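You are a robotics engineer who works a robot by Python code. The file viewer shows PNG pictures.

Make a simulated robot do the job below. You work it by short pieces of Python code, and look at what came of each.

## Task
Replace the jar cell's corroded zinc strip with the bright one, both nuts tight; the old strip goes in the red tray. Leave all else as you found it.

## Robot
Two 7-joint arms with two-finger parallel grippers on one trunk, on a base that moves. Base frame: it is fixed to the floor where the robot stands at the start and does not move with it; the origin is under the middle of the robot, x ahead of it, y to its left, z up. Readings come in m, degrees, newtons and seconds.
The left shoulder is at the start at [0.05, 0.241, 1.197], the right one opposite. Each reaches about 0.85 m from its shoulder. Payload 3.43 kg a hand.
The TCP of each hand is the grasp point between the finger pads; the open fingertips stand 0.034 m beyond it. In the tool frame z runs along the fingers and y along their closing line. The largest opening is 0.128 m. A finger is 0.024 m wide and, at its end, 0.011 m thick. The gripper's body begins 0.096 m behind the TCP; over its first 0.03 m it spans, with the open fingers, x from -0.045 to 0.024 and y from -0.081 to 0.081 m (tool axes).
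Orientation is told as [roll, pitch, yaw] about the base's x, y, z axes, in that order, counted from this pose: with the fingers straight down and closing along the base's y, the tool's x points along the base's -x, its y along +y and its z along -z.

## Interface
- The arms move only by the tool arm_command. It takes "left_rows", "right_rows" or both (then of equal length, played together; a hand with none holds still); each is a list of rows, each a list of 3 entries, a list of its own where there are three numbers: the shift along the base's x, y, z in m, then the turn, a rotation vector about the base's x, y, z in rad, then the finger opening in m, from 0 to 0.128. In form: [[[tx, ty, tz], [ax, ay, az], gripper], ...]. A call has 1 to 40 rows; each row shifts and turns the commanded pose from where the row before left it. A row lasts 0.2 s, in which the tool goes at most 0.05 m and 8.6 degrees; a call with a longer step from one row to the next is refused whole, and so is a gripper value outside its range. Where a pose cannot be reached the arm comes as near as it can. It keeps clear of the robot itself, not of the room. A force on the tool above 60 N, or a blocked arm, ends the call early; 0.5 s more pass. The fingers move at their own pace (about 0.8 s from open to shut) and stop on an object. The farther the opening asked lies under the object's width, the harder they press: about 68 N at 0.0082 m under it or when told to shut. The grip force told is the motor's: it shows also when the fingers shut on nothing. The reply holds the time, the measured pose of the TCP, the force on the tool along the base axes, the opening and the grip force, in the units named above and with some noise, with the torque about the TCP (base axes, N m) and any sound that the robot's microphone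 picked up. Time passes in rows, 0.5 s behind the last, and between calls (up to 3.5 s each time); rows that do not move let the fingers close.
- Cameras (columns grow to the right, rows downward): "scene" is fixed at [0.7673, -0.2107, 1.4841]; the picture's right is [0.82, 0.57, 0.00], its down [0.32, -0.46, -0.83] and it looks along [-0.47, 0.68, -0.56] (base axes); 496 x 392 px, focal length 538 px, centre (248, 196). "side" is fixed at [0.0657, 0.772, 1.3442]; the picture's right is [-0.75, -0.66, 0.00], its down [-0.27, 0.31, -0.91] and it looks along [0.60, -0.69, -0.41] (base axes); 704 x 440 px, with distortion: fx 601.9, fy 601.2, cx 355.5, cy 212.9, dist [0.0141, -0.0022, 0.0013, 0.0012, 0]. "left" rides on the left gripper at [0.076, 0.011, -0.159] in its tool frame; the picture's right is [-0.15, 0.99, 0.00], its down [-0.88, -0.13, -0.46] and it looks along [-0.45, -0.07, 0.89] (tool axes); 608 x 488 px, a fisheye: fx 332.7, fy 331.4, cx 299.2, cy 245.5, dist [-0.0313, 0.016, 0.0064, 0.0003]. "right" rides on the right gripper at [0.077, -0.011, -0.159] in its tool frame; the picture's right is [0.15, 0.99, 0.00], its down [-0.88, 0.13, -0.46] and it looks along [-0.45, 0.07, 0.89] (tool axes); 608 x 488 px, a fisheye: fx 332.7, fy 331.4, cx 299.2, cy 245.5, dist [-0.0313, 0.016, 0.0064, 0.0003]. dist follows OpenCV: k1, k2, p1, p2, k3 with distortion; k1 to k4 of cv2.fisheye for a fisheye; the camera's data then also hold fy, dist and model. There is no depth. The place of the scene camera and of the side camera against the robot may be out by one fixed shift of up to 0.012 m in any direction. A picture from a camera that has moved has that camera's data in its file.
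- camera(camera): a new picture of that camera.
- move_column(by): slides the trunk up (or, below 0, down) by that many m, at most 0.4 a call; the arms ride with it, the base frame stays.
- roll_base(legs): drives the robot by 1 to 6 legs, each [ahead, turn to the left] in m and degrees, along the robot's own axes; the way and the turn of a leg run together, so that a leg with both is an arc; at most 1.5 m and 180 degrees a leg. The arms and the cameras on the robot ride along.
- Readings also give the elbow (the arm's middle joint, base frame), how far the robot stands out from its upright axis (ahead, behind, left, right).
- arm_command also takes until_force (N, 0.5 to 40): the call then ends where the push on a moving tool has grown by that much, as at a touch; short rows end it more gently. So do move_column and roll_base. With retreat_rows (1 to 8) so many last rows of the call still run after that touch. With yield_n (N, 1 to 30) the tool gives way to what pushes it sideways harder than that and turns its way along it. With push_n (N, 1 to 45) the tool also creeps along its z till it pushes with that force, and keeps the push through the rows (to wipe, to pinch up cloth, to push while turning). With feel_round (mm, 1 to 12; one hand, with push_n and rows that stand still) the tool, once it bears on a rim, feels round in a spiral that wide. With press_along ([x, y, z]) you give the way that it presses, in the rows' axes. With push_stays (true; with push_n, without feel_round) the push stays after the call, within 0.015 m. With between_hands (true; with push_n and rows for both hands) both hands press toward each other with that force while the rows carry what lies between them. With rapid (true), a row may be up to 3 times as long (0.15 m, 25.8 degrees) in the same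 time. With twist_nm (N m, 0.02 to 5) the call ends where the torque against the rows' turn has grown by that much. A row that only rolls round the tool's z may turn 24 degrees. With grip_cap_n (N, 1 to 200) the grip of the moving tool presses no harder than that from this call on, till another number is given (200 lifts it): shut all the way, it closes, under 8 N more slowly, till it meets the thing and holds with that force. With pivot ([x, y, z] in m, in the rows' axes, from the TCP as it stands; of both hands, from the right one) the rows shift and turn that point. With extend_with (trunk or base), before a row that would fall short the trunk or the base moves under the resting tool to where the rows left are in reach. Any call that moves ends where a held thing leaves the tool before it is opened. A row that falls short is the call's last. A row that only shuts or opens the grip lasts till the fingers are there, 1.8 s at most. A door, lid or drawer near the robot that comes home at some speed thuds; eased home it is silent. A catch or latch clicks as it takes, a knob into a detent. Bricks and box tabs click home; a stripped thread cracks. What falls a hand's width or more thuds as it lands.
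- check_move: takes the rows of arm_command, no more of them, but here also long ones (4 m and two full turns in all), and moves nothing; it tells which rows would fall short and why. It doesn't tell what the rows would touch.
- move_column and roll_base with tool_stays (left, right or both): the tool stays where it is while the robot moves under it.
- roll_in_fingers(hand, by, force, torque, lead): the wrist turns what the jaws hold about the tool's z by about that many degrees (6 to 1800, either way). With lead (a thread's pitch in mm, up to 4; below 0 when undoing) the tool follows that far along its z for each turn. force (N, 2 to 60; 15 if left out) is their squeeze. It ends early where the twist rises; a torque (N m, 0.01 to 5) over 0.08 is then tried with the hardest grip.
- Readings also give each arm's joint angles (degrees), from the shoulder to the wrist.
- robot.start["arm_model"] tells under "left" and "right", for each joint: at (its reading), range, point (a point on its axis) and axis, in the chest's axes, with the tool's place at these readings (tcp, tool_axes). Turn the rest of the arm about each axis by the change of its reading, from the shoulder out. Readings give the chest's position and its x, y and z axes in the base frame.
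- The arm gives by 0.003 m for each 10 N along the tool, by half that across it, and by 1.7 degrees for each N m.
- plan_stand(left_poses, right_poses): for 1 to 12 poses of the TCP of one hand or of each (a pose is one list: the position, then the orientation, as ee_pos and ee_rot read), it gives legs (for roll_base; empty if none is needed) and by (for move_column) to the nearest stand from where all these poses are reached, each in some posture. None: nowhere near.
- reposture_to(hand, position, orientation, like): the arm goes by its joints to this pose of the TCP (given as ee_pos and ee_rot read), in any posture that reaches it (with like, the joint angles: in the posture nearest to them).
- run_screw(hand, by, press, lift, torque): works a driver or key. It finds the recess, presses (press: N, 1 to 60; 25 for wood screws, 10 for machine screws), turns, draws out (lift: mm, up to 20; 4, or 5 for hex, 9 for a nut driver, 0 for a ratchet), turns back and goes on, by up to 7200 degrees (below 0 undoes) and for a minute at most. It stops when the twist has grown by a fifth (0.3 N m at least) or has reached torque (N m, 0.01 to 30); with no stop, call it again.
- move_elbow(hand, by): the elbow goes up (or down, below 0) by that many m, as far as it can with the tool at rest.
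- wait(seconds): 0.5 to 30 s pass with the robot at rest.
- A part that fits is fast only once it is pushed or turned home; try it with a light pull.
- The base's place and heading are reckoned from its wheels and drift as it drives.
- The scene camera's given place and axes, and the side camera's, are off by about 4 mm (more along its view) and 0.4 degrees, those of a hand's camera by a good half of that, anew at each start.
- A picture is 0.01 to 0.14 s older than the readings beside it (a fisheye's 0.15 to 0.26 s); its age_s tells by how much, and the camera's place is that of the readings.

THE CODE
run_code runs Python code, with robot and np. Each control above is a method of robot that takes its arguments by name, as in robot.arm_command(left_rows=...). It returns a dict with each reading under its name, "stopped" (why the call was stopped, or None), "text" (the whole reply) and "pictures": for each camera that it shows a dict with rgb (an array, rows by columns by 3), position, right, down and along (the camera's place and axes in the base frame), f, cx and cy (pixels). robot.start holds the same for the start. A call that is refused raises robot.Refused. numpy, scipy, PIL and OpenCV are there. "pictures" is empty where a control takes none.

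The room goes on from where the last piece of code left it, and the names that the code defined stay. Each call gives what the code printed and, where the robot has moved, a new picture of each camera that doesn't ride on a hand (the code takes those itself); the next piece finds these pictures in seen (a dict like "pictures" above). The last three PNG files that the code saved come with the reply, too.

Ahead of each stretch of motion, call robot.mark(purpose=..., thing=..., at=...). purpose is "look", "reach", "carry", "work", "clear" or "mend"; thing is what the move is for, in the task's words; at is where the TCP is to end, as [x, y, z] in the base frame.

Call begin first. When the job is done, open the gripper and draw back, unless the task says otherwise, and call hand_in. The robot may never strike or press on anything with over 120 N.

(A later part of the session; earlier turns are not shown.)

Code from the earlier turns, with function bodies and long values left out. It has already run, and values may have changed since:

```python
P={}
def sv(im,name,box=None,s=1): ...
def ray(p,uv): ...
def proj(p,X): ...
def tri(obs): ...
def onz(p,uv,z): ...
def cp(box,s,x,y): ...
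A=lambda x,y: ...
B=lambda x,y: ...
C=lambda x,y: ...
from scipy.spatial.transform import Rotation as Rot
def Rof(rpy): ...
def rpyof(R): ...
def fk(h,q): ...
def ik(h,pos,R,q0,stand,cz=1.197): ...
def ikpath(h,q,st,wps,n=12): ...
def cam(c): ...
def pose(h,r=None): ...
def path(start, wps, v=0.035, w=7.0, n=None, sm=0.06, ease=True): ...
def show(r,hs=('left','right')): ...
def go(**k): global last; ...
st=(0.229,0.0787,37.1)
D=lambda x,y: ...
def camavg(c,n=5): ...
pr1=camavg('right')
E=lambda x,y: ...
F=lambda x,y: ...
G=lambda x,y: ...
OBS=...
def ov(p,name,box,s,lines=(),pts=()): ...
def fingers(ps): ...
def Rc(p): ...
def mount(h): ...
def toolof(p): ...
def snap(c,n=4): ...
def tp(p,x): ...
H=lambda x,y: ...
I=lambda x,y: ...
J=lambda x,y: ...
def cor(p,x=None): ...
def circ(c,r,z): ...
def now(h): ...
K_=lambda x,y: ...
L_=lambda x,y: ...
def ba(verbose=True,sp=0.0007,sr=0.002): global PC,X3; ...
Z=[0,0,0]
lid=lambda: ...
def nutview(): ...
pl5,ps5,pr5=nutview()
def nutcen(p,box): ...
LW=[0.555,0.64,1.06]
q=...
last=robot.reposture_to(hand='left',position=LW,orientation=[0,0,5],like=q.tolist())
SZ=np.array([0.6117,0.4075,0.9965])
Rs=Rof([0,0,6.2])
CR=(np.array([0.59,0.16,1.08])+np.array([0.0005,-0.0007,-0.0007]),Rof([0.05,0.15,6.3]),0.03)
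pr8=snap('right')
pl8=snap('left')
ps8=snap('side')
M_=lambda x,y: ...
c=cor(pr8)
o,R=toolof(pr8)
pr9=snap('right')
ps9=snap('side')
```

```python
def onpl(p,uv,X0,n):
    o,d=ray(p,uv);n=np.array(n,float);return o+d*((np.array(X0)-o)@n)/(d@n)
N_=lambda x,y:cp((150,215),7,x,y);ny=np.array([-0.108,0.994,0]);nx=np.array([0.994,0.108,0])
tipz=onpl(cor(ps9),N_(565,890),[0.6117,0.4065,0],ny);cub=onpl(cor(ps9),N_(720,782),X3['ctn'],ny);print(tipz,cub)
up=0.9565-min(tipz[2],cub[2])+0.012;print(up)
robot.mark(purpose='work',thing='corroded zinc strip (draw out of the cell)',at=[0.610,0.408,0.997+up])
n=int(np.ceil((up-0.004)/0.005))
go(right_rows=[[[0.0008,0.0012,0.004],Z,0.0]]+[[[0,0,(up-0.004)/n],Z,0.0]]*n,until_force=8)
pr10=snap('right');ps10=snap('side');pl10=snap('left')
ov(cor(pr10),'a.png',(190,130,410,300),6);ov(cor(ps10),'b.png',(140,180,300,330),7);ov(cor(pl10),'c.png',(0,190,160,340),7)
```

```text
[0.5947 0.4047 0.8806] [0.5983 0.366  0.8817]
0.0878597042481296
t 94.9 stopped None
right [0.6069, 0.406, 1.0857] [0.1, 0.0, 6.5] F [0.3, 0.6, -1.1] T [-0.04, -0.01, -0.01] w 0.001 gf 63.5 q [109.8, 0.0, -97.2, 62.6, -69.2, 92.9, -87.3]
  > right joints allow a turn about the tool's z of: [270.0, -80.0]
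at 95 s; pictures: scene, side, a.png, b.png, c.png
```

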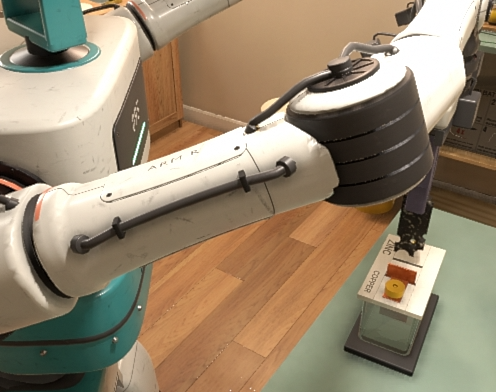

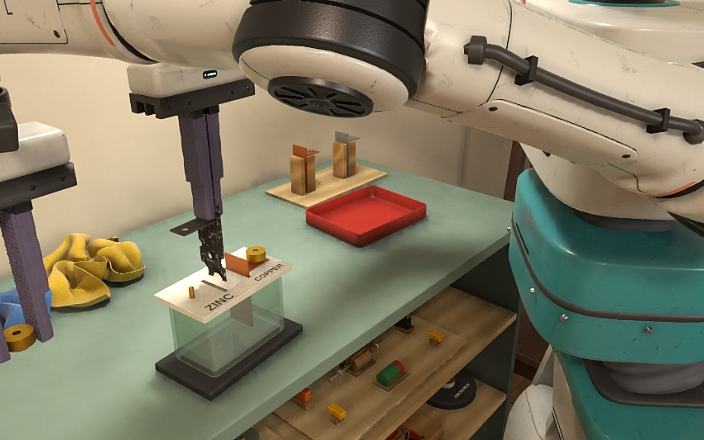

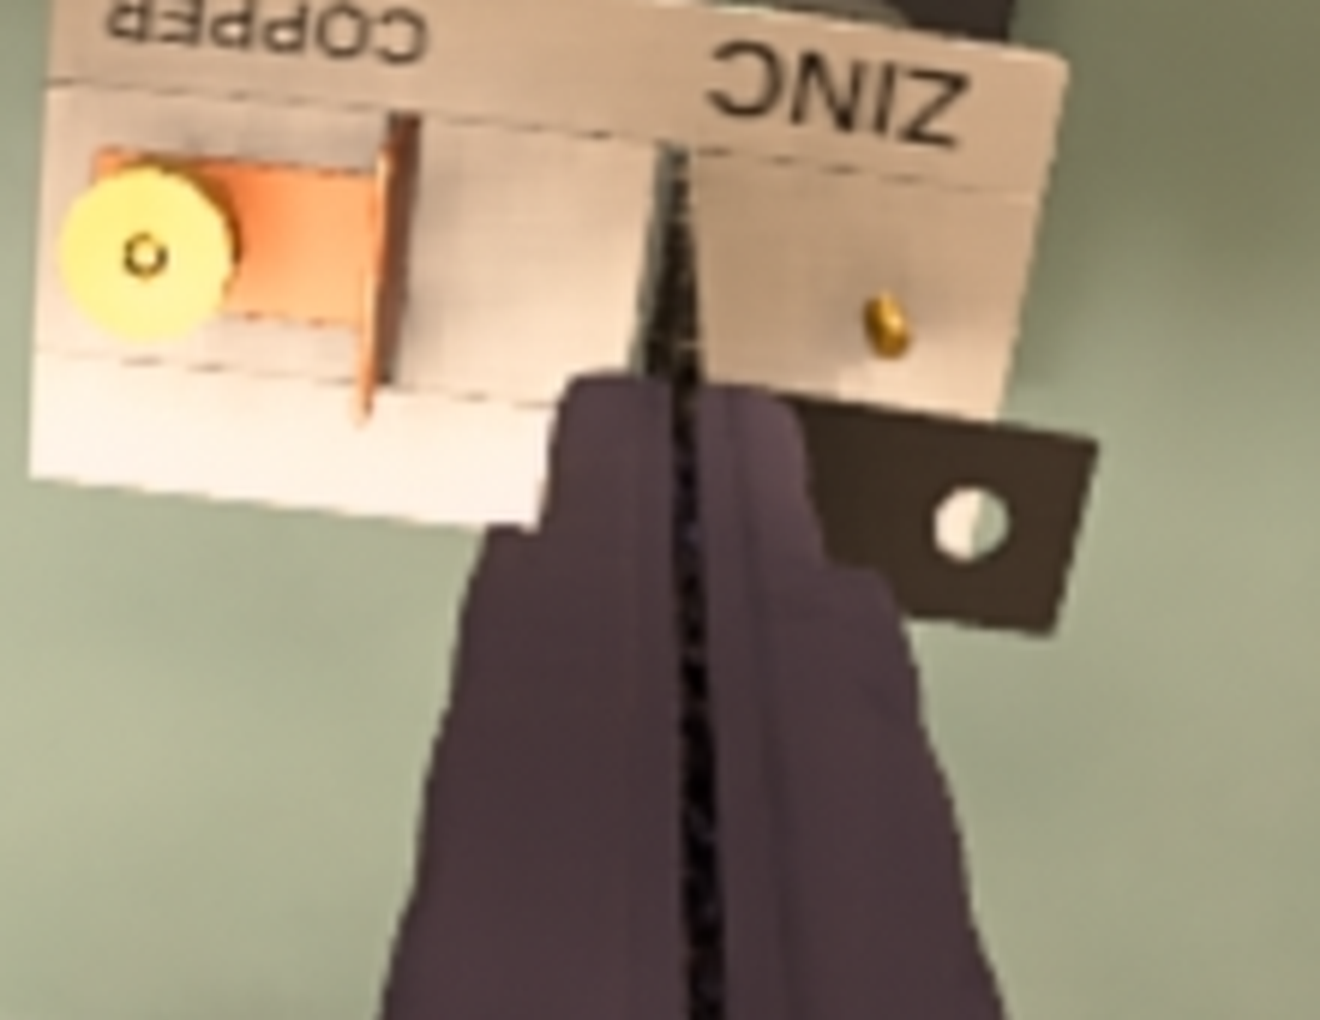

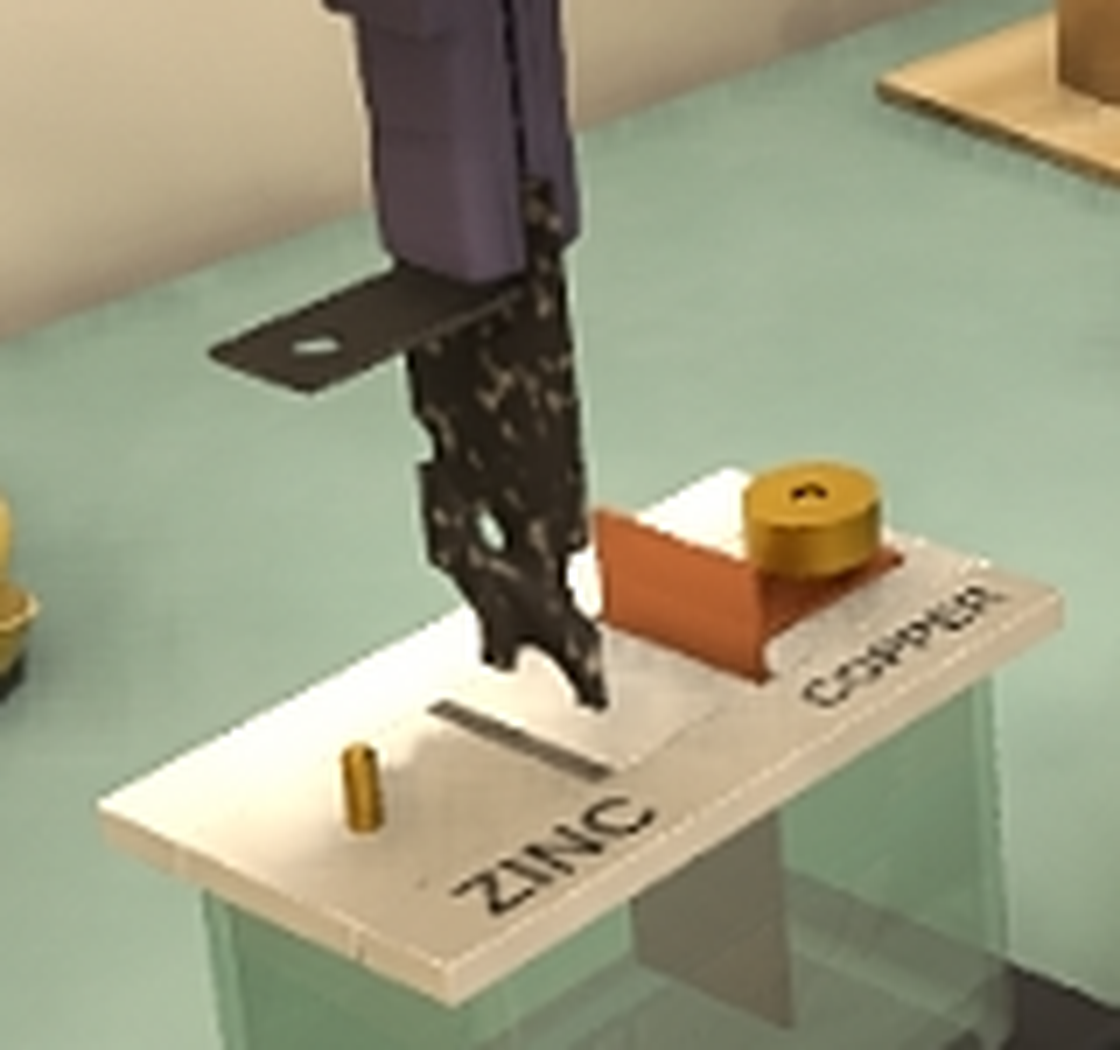

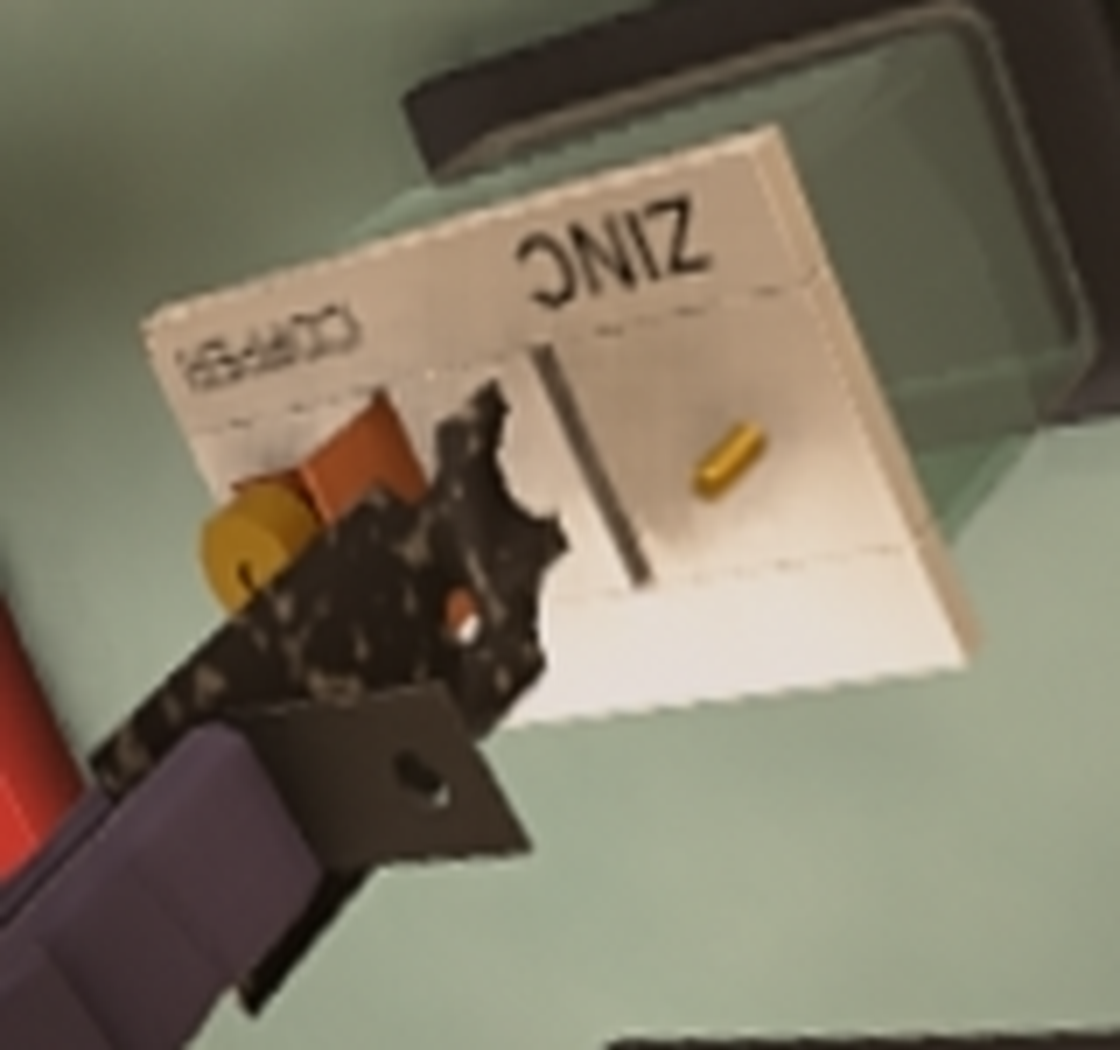

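```python
Q=lambda x,y:cp((0,0),2,x,y)
cs=cor(P['side']);c1=cor(pr1)
TR=[tri([(c1,Q(*a_)),(cs,C(*b_))]) for a_,b_ in[((370,595),(337,572)),((407,418),(658,713)),((152,350),(1060,538)),((152,520),(737,423))]]
for t in TR: print(t)
print('floor',tri([(c1,Q(172,505)),(cs,C(737,490))]),'table',tri([(cor(P['scene']),A(86,813)),(cs,B(977,607))]),tri([(c1,Q(12,114)),(cs,(541,210))]))
TC=np.mean([t[0] for t in TR],axis=0);print(TC)
for yaw in[-10,0,10,20]:
    Rt=Rof([-59,0,yaw]);d=Rt[:,2].copy();d[2]=0;d/=np.linalg.norm(d)
    tip=np.r_[TC[:2],0.851]+d*0.045;pt=tip-Rt[:,2]*0.1164
    rows=path(now('right'),[([0.615,0.40,1.13],Rs,0),([0.72,0.16,1.09],Rof([-30,0,yaw]),0),(pt+[0,0,0.05],Rt,0),(pt,Rt,0)])
    print(yaw,pt,robot.check_move(right_rows=rows)['text'],ik('right',pt,Rt,np.array([101,29,-135,88,-78,100,-92.]),st)[0].round())
```

```text
(array([0.8182, 0.0507, 0.8761]), [0.0025, 0.0025])
(array([0.6768, 0.0628, 0.8777]), [0.0008, 0.0008])
(array([ 0.6701, -0.1285,  0.8722]), [0.0013, 0.0013])
(array([ 0.8081, -0.1349,  0.8739]), [0.0034, 0.0034])
floor (array([ 0.8044, -0.1293,  0.8517]), [0.0025, 0.0025]) table (array([0.5761, 0.299 , 0.8491]), [0.0004, 0.0004]) (array([ 0.5144, -0.3092,  0.8467]), [0.0041, 0.0041])
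[ 0.7433 -0.0375  0.875 ]
-10 [0.7528 0.0165 0.911 ] every row is in reach [  97.   26. -137.   76.  -72.  109.  -93.]
0 [0.7433 0.0173 0.911 ] every row is in reach [  99.   25. -138.   85.  -76.  107.  -92.]
10 [0.7338 0.0165 0.911 ] every row is in reach [ 101.   24. -139.   94.  -81.  105.  -91.]
20 [0.7246 0.014  0.911 ] every row is in reach [ 103.   24. -140.  103.  -87.  103.  -90.]
at 95 s; pictures: scene, side
```

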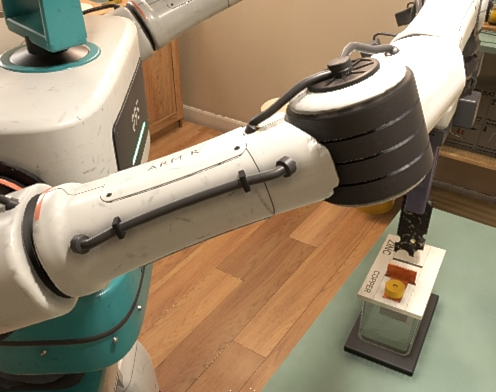

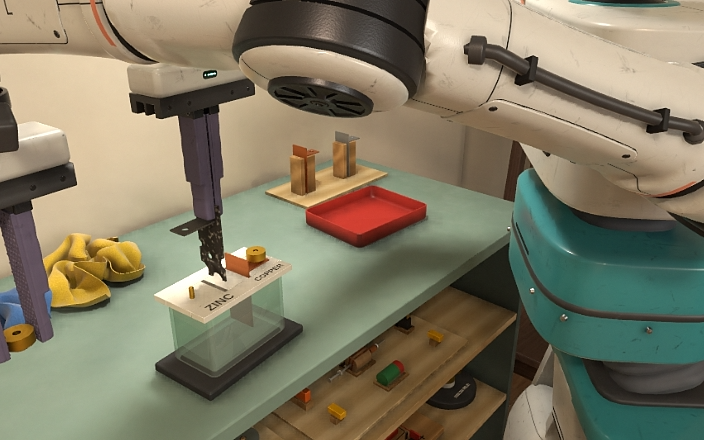

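```python
def trace(start,rows,x):
    p,R=start[0].copy(),start[1].copy();out=[]
    for t,a,g in rows:
        p=p+t;R=Rot.from_rotvec(a).as_matrix()@R;out.append(p+R@np.array(x))
    return np.array(out)
Rt=Rof([-59,0,-3]);d=Rt[:,2].copy();d[2]=0;d/=np.linalg.norm(d)
tip=np.r_[TC[:2],0.851]+d*0.045;pt=tip-Rt[:,2]*0.1164
s0=now('right');s0=(s0[0],s0[1],0.0)
rows=path(s0,[([0.615,0.403,1.135],Rs,0),([0.72,0.16,1.09],Rof([-30,0,-3]),0),(pt+[0,0,0.06],Rt,0),(pt+[0,0,0.012],Rt,0)],v=0.03,sm=0.05)
tr=trace(s0,rows,[0,0,0.1164]);print(tr[:7])
assert all((t[2]>0.99) or t[1]>0.385 or t[1]<0.29 for t in tr)
robot.mark(purpose='carry',thing='corroded zinc strip into the red tray',at=pt.tolist())
go(right_rows=rows)
go(right_rows=[[[0,0,-0.002],Z,0.0]]*9,until_force=2.0)
pr11=snap('right');ps11=snap('side')
sv(pr11['rgb'],'a.png',s=2);ov(cor(ps11),'b.png',(250,110,440,260),6)
```

```text
[[0.6099 0.4051 0.9786]
 [0.6137 0.4006 0.9959]
 [0.621  0.3852 1.0094]
 [0.6309 0.3572 1.0112]
 [0.642  0.3253 1.0081]
 [0.6531 0.2928 1.0044]
 [0.6641 0.2603 1.0009]]
t 99.5 stopped None
right [0.7455, 0.0183, 0.9216] [-59.3, -0.3, -3.1] F [0.0, 0.2, -0.9] T [0.05, 0.0, -0.04] w 0.001 gf 63.1 q [101.1, 24.3, -139.1, 83.2, -72.9, 107.5, -92.2]
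  > right joints allow a turn about the tool's z of: [260.0, -80.0]
t 101.3 stopped stopped in row 6 (right hand): the force on the tool changed by as much as was asked; the commanded pose now lies on the row's line, as far along as the tool got
right [0.7469, 0.018, 0.9138] [-59.1, -0.3, -3.1] F [0.5, -0.8, 0.2] T [0.02, -0.02, -0.02] w 0.001 gf 63.0 q [100.0, 24.3, -139.2, 82.6, -73.5, 106.8, -92.2]
  > right joints allow a turn about the tool's z of: [260.0, -80.0]
  > stopped in row 6 (right hand): the force on the tool changed by as much as was asked; the commanded pose now lies on the row's line, as far along as the tool got
at 101 s; pictures: scene, side, a.png, b.png
```

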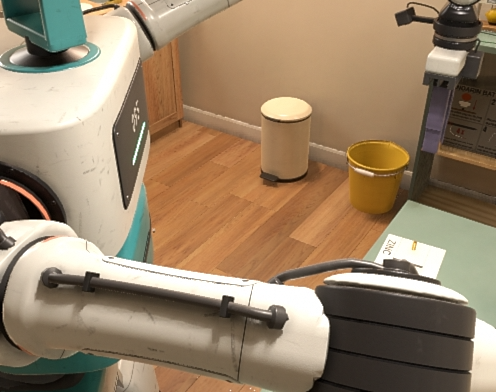

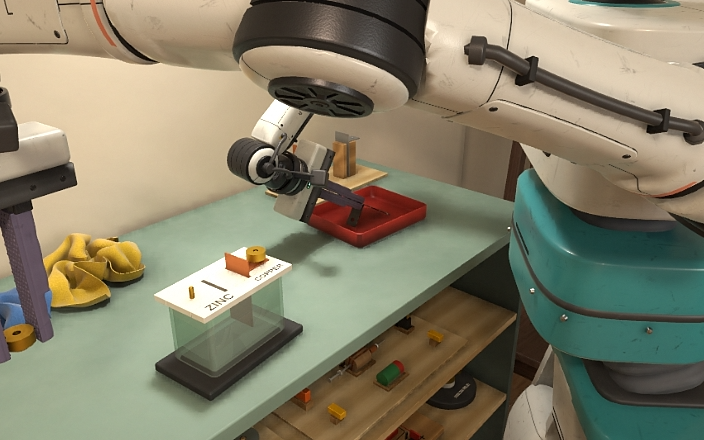

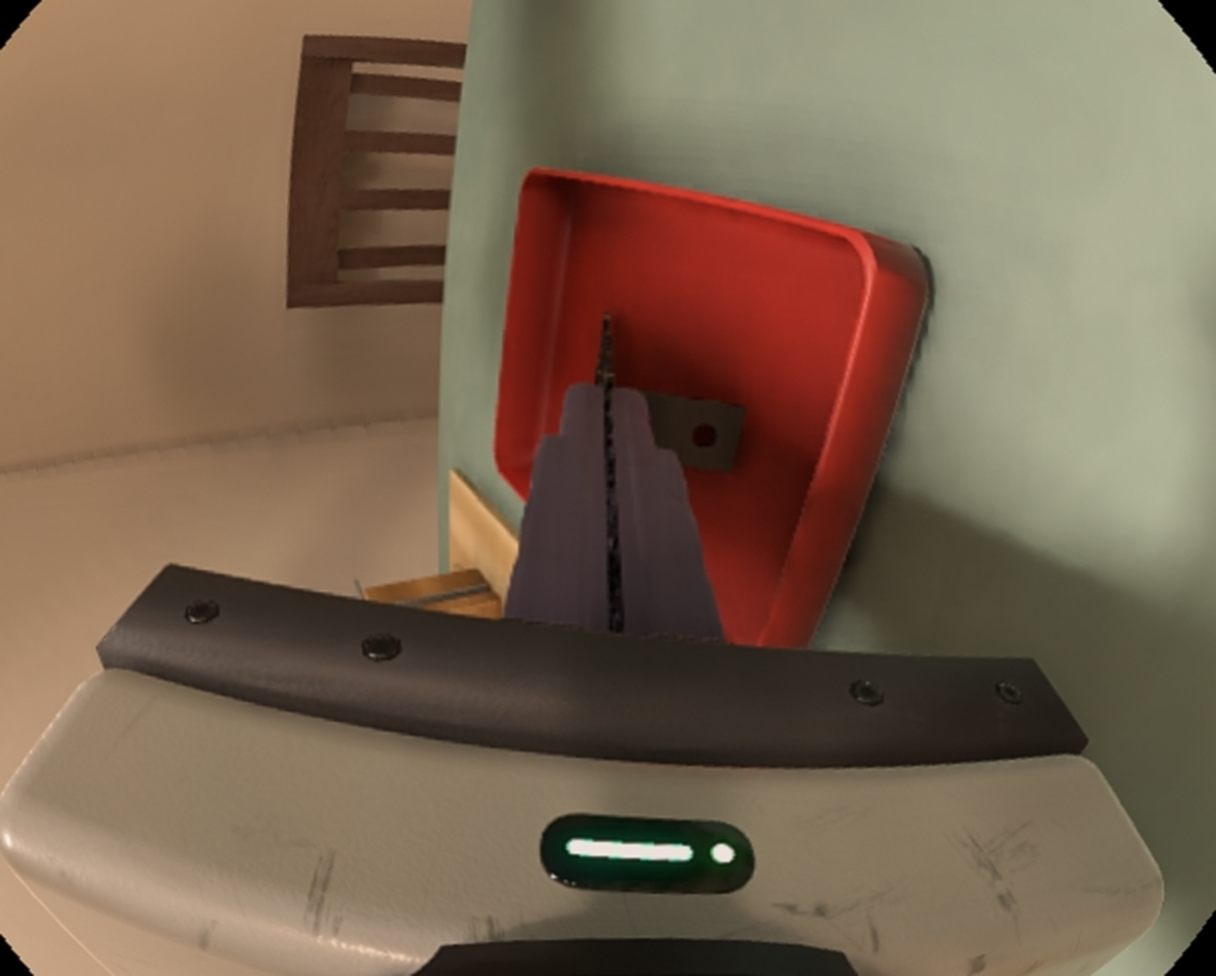

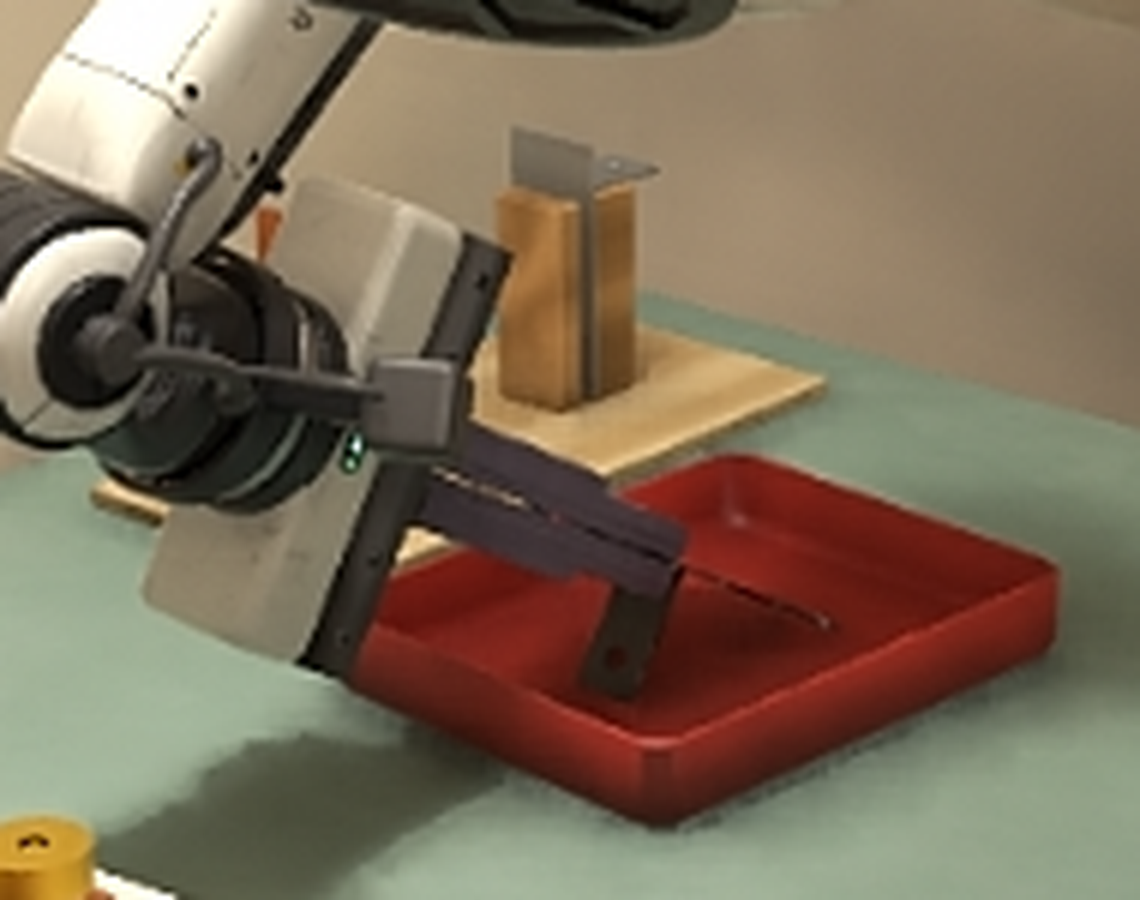

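```python
print(tri([(cor(pr11),Q(489,587)),(cs,C(592,368))]),tri([(cor(pr11),Q(355,580)),(cs,C(661,140))]),tri([(cor(pr11),Q(453,469)),(cs,C(827,351))]))
b0=onz(cs,C(592,370),0.855);print(b0)
t1=onpl(cs,C(593,116),b0,[0,1,0]);t2=onz(cs,C(511,95),t1[2]);print(t1,t2)
NS=(t1+t2)/2
s0=now('right');s0=(s0[0],s0[1],0.024)
back=s0[0]-s0[1][:,2]*0.03
rows=path((back,s0[1],0.024),[(back+[0.01,0.0,0.10],Rof([-40,0,-3]),0.024),(NS+[-0.05,0.02,0.12],Rof([0,0,0]),0.024),(NS+[0,0,0.07],Rof([0,0,0]),0.024)],v=0.03)
pre=[[Z,Z,0.024]]+[[(-s0[1][:,2]*0.01).tolist(),Z,0.024]]*3
print(robot.check_move(right_rows=pre+rows+[[[0,0,-0.05],Z,0.024],[[0,0,0.1],Z,0.024]])['text']);print(trace((back,s0[1]),rows,[0,0,.034]))
```

```text
(array([ 0.8996, -0.1563,  0.8681]), [0.0014, 0.0014]) (array([ 0.9065, -0.2021,  0.9424]), [0.0011, 0.0011]) (array([ 0.8592, -0.2442,  0.8598]), [0.0014, 0.0014])
[ 0.9188 -0.1779  0.855 ]
[ 0.9171 -0.1779  0.9542] [ 0.9584 -0.1784  0.9542]
every row is in reach
[[ 0.7459  0.0152  0.9216]
 [ 0.7482  0.0166  0.9416]
 [ 0.7515  0.0182  0.9678]
 [ 0.7569  0.016   0.9904]
 [ 0.7676  0.0041  1.0038]
 [ 0.7824 -0.0156  1.0098]
 [ 0.7983 -0.0372  1.0139]
 [ 0.8143 -0.0589  1.0181]
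 [ 0.8302 -0.0806  1.0224]
 [ 0.8462 -0.1021  1.027 ]
 [ 0.8622 -0.1235  1.0316]
 [ 0.8786 -0.1431  1.0339]
 [ 0.8964 -0.1584  1.0277]
 [ 0.9157 -0.169   1.0118]
 [ 0.9307 -0.1753  0.9971]
 [ 0.9377 -0.1781  0.9902]]
at 101 s; pictures: scene, side
```

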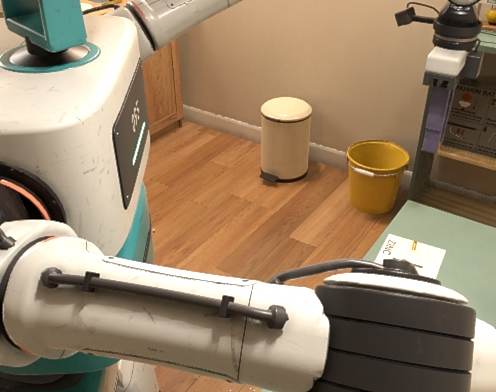

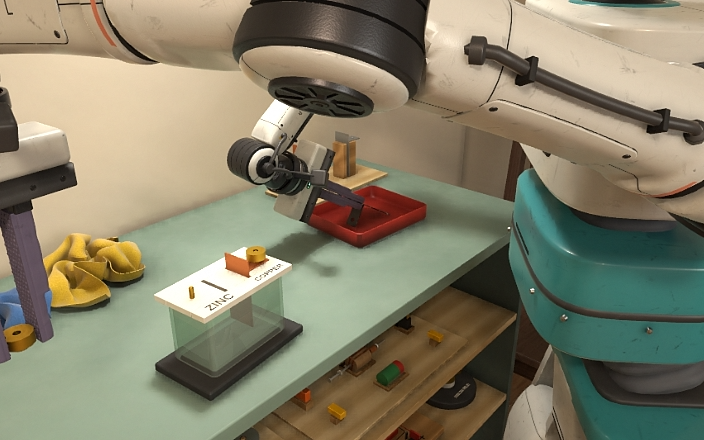

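```python
robot.mark(purpose='clear',thing='corroded zinc strip in the red tray',at=back.tolist())
go(right_rows=pre)
hov=np.array([0.931,-0.172,1.04])
rows=path((back,s0[1],0.024),[(back+[0.01,0.0,0.10],Rof([-40,0,-3]),0.024),(hov+[-0.045,0.02,0.04],Rof([0,0,0]),0.024),(hov,Rof([0,0,0]),0.024)],v=0.03)
robot.mark(purpose='reach',thing='bright zinc strip',at=[0.935,-0.175,0.975])
go(right_rows=rows)
pr12=snap('right');ps12=snap('side')
sv(pr12['rgb'],'a.png',s=2);ov(cor(ps12),'b.png',(250,90,440,260),6,fingers(now('right')));ov(cor(pr12),'c.png',(210,120,390,290),7,fingers(now('right')))
```

```text
t 102.7 stopped None
right [0.7473, 0.0451, 0.9293] [-59.1, -0.3, -3.1] F [-0.2, 0.3, 0.5] T [-0.01, -0.02, 0.06] w 0.0236 gf 0.0 q [100.1, 20.8, -137.2, 78.2, -71.7, 109.7, -93.7]
  > right joints allow a turn about the tool's z of: [260.0, -80.0]
t 106.4 stopped None
right [0.9304, -0.1706, 1.0372] [0.1, 0.1, 0.1] F [-0.7, -0.1, 1.1] T [0.04, -0.02, 0.04] w 0.0236 gf 0.0 q [130.8, 77.3, -127.1, 67.6, -83.3, 95.9, -155.3]
  > right joints allow a turn about the tool's z of: [320.0, -10.0]
at 106 s; pictures: scene, side, a.png, b.png, c.png
```

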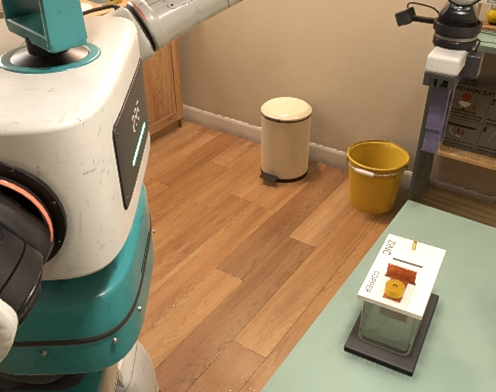

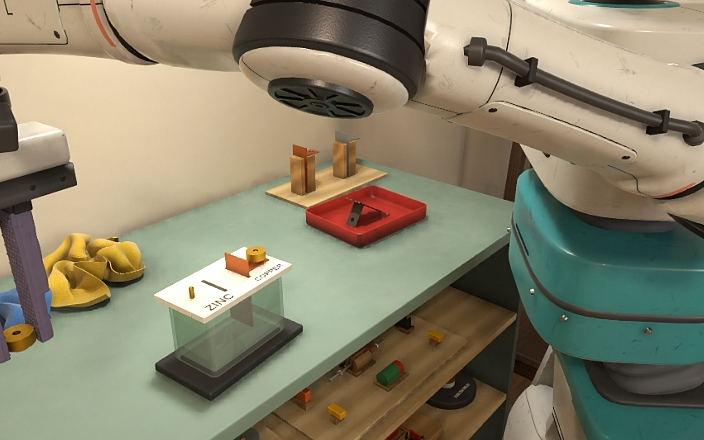

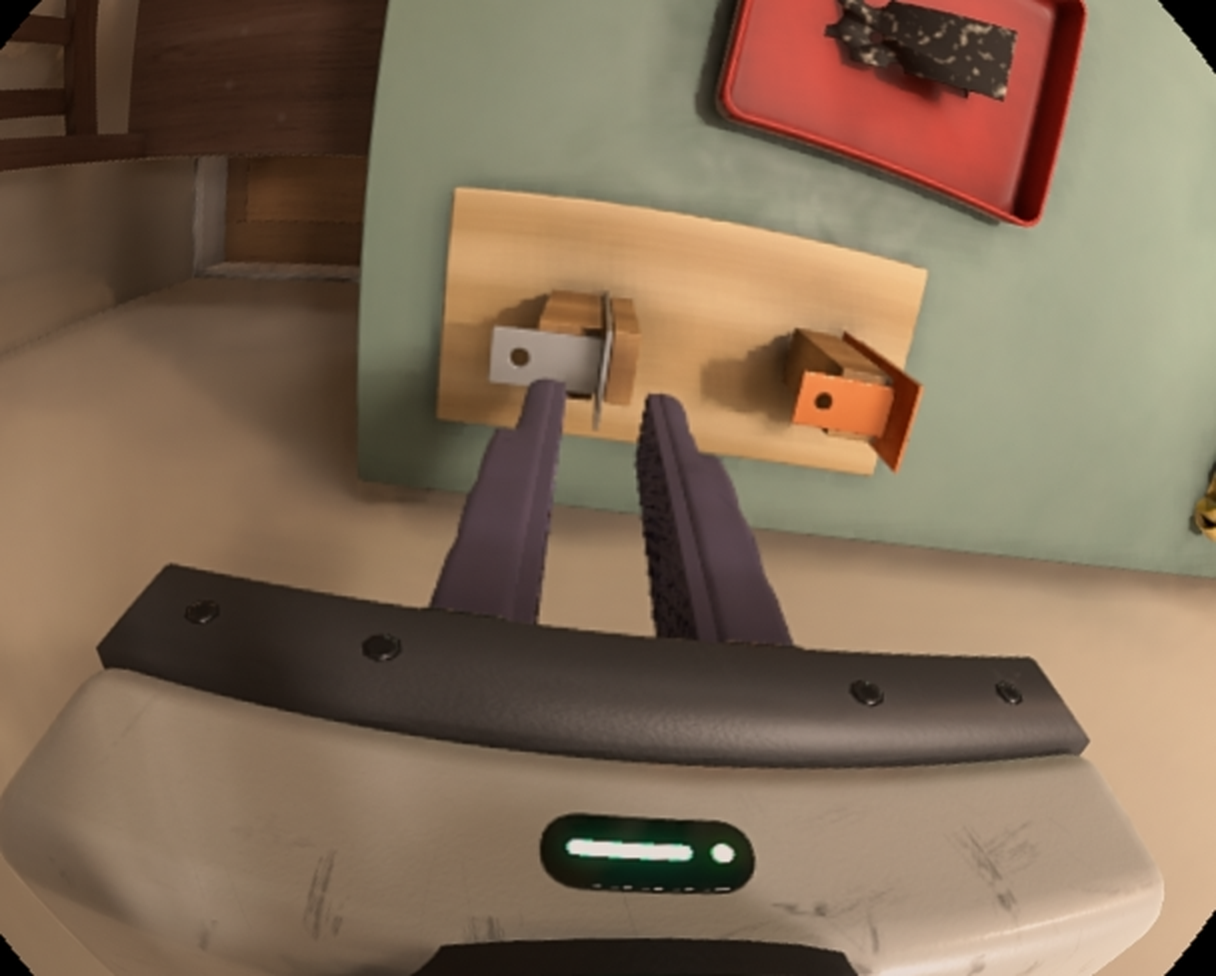

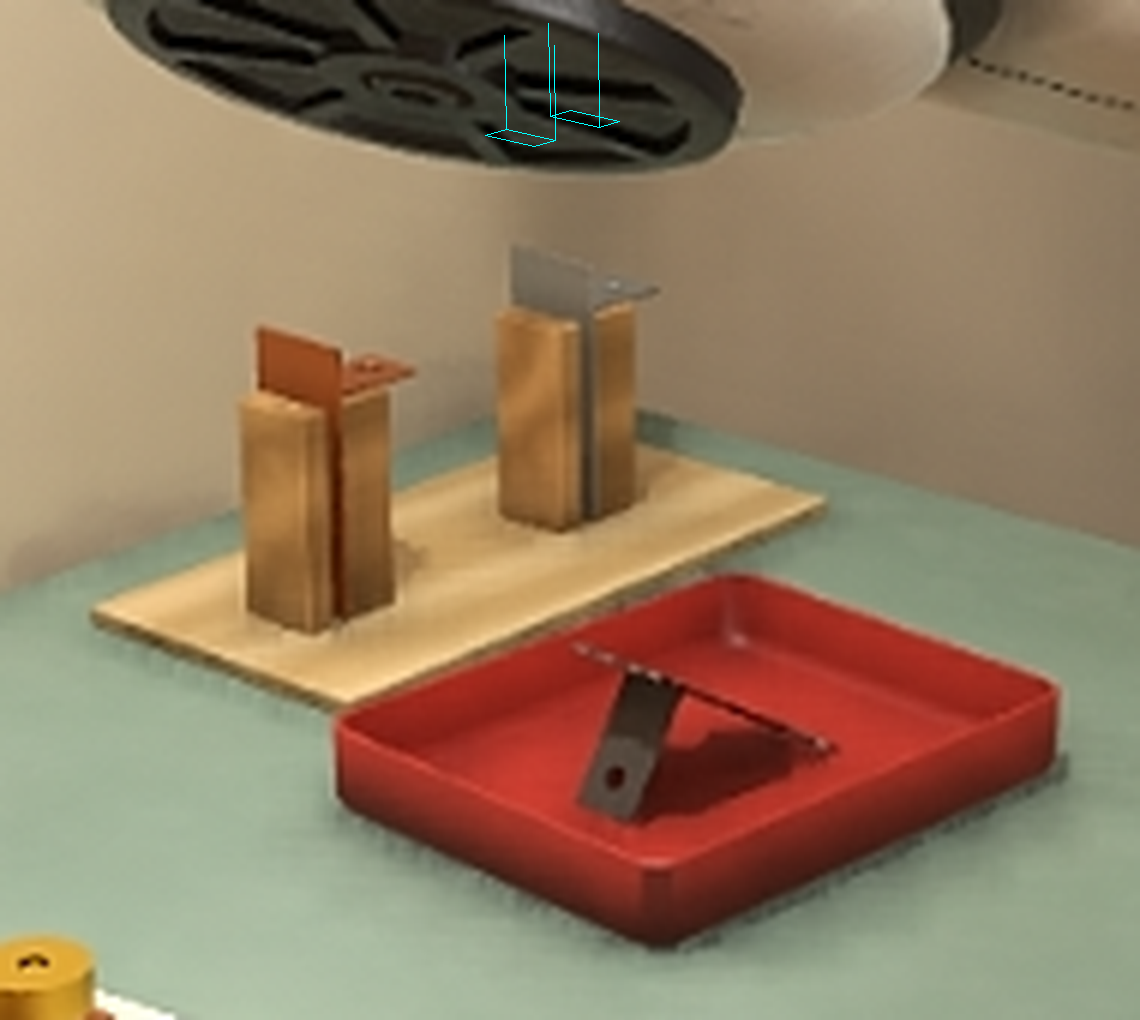

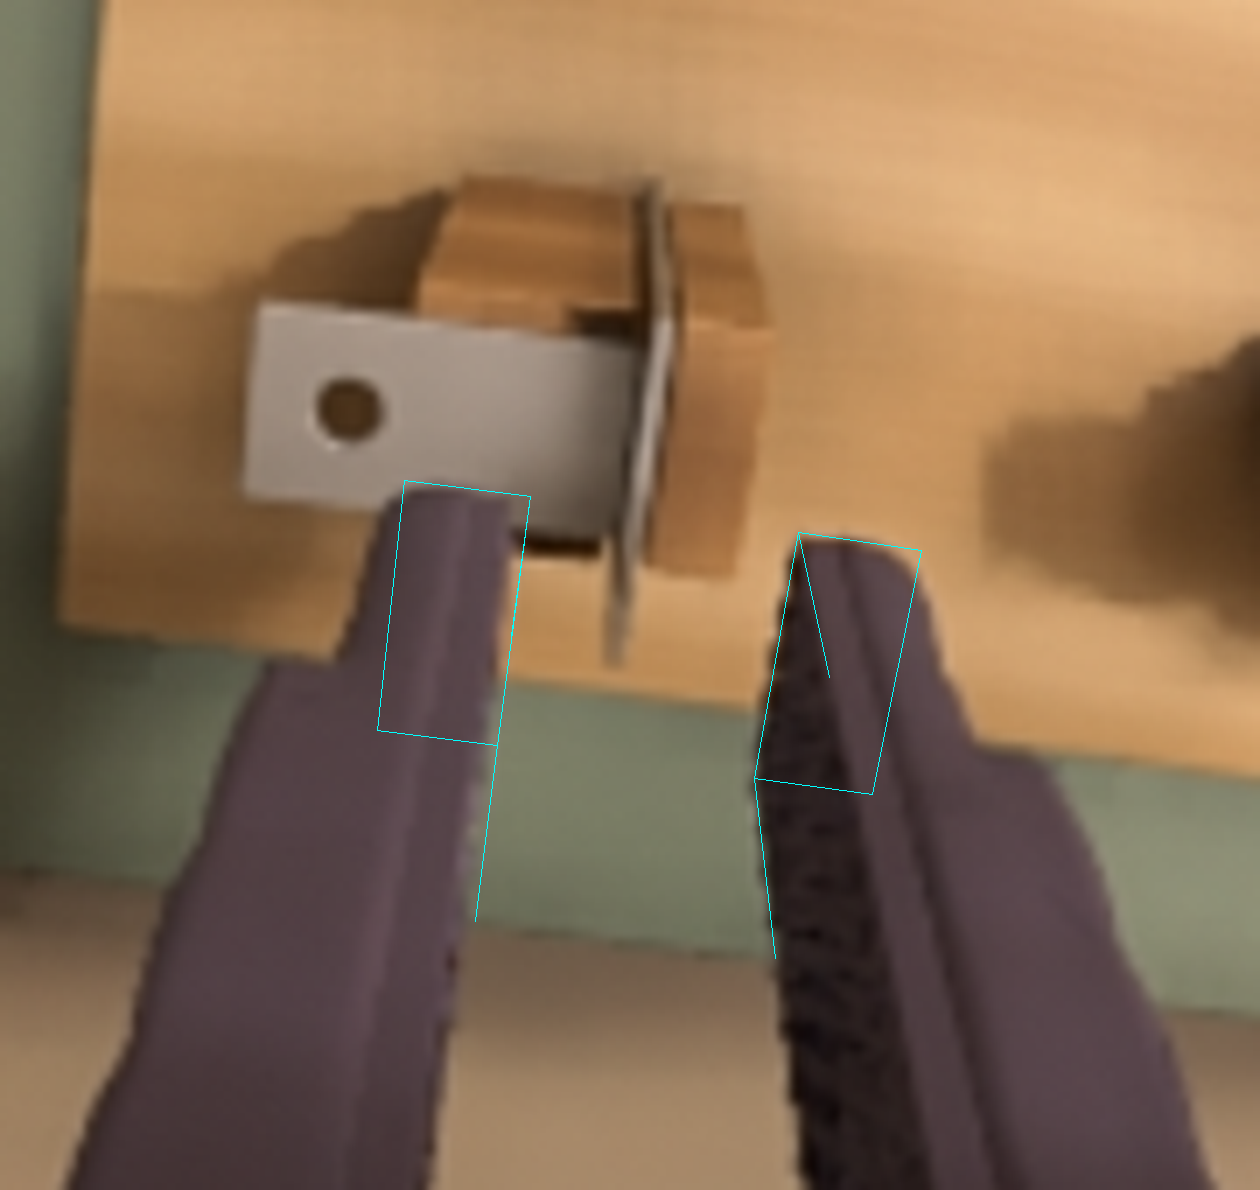

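```python
U_=lambda x,y:cp((210,120),7,x,y);V_=lambda x,y:cp((250,90),6,x,y)
OBS.update({'ntf':[(pr12,U_(614,666)),(ps12,V_(511,245))],'ntn':[(pr12,U_(663,322)),(ps12,V_(593,266))],'nh':[(pr12,U_(351,410)),(ps12,V_(614,285))],'ntab':[(pr12,U_(260,299)),(ps12,V_(661,290)),(pr11,Q(355,580))],'nbn':[(pr12,U_(652,178)),(ps12,V_(592,520))],
'ktf':[(pr12,Q(897,472)),(ps12,V_(257,326))],'ktn':[(pr12,Q(922,385)),(ps12,V_(342,349))],'b1':[(pr12,Q(456,189)),(ps12,V_(827,498)),(pr11,Q(453,469))],'b2':[(pr12,Q(873,474)),(ps12,V_(91,613))]})
OBS['nutC']+=[(pr8,M_(42,338)),(pr10,M_(146,255))];OBS['lzn']+=[(pr8,M_(1170,102)),(pr10,M_(1068,62)),(pl5,K_(958,410)),(pl10,cp((0,190),7,752,140))]
OBS['lcf']+=[(pr10,M_(28,476))];OBS['ctf']+=[(pr8,M_(303,546))];OBS['lzf']+=[(pl10,cp((0,190),7,968,664)),(pl5,K_(345,843))];OBS['lcn']+=[(pl10,cp((0,190),7,140,325))]
ba()
o,R=toolof(pr12);print(o,rpyof(R))
c=cor(pr12);zt_=(X3['ntf'][2]+X3['ntn'][2])/2
for uv,z in[((614,666),zt_),((663,322),zt_),((351,410),zt_-.0205),((260,299),zt_-.0205),((243,495),zt_-.0205),((640,346),zt_-.0205),((652,178),zt_-0.098)]: X=onz(c,U_(*uv),z);print(X,R.T@(X-o))
```

```text
rms 0.7038273498528037 max 3.109629735831664 {'left': array([ 0.0017, -0.0035,  0.0007, -0.011 , -0.0005,  0.0004]), 'right': array([-0.0012,  0.0032,  0.0017,  0.0003, -0.0028,  0.0055]), 'side': array([0.0011, 0.011 , 0.0085, 0.0009, 0.0002, 0.0042]), 'scene': array([-0.0014,  0.0053,  0.0109, -0.    , -0.0041,  0.0071])} [-0.0022  0.0011 -0.0093 -0.     -0.     -0.0003]
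[[-0.0006 -0.0007  0.0002 -0.001   0.0006 -0.0004]
 [-0.0008 -0.0005  0.0004 -0.0022  0.0003  0.0038]
 [ 0.      0.0008 -0.0007  0.      0.0001 -0.0012]
 [ 0.0007  0.0002 -0.0001  0.0002  0.0003 -0.0002]
 [ 0.0022 -0.001   0.0014 -0.0008 -0.0006  0.0005]
 [-0.0005  0.0011 -0.0007  0.0014  0.0005 -0.0008]
 [ 0.0003  0.      0.0001  0.     -0.0002  0.0001]
 [-0.0006  0.     -0.0001  0.0004  0.0005 -0.0024]
 [-0.0008 -0.0002  0.0003 -0.0004  0.0012 -0.0006]
 [ 0.0009  0.0003 -0.0004  0.0009  0.0001  0.0023]]
nutZ [0.608  0.4419 0.9716] [0.0004 0.0004 0.0006]
nutC [0.6198 0.3351 0.972 ] [0.0004 0.0004 0.0007]
lzn [0.5629 0.4576 0.9555] [0.0004 0.0004 0.0006]
lzf [0.6481 0.4675 0.9565] [0.0004 0.0004 0.0007]
lcn [0.5795 0.3094 0.9556] [0.0005 0.0005 0.0007]
lcf [0.6648 0.3188 0.9566] [0.0005 0.0005 0.0007]
ctn [0.5964 0.3666 0.9778] [0.0005 0.0005 0.0007]
ctf [0.6356 0.3713 0.9781] [0.0004 0.0004 0.0006]
ztf [0.6309 0.4105 0.9786] [0.0005 0.0005 0.0007]
ztn [0.5921 0.4052 0.9776] [0.0004 0.0004 0.0006]
ntf [ 0.9512 -0.1718  0.9579] [0.001  0.0008 0.0015]
ntn [ 0.9117 -0.1722  0.9575] [0.0009 0.0008 0.0014]
nh [ 0.9311 -0.2053  0.939 ] [0.001  0.0008 0.0016]
ntab [ 0.9194 -0.2173  0.938 ] [0.0009 0.0008 0.0012]
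nbn [ 0.9127 -0.1722  0.8591] [0.0011 0.0009 0.0015]
ktf [ 0.9496 -0.0416  0.9582] [0.0009 0.0009 0.0012]
ktn [ 0.9097 -0.0428  0.9581] [0.0009 0.0009 0.0011]
b1 [ 0.868  -0.2559  0.8548] [0.0011 0.001  0.0013]
b2 [0.9936 0.004  0.8544] [0.0012 0.0011 0.0013]
[ 0.931  -0.1724  1.038 ] [0.0436 0.0961 0.1879]
[ 0.952  -0.1716  0.9577] [-0.0211  0.0007  0.0803]
[ 0.9125 -0.1721  0.9577] [0.0184 0.0003 0.0804]
[ 0.9325 -0.2052  0.9372] [-0.0015 -0.0329  0.1008]
[ 0.9205 -0.2171  0.9372] [ 0.0105 -0.0447  0.1008]
[ 0.9445 -0.2168  0.9372] [-0.0135 -0.0446  0.1008]
[ 0.9204 -0.1732  0.9372] [ 0.0105 -0.0009  0.1008]
[ 0.9134 -0.172   0.8597] [0.0173 0.0003 0.1784]
at 106 s; pictures: none, as the robot has not moved
```

```python
s0=(o,R,0.024);tg=o+np.array([0.0014,0.0005,-0.061]);Rk=Rof([0,0,0.6])
robot.mark(purpose='reach',thing='bright zinc strip',at=tg.tolist())
go(right_rows=path(s0,[(tg+[0,0,0.025],Rk,0.018),(tg,Rk,0.014)],v=0.012))
pr13=snap('right');ps13=snap('side')
ov(cor(ps13),'b.png',(290,100,400,200),9,fingers(now('right')));ov(cor(pr13),'c.png',(210,120,390,290),7,fingers(now('right')),[tp(pr13,[0,-0.0335,0.04])])
```

```text
t 108.3 stopped None
right [0.9347, -0.1708, 0.9779] [0.0, 0.0, 0.8] F [0.2, 0.6, -0.3] T [0.0, 0.03, 0.0] w 0.0145 gf 0.1 q [118.8, 78.7, -123.1, 68.4, -83.3, 87.6, -155.6]
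  > right joints allow a turn about the tool's z of: [320.0, -10.0]
at 108 s; pictures: scene, side, b.png, c.png
```

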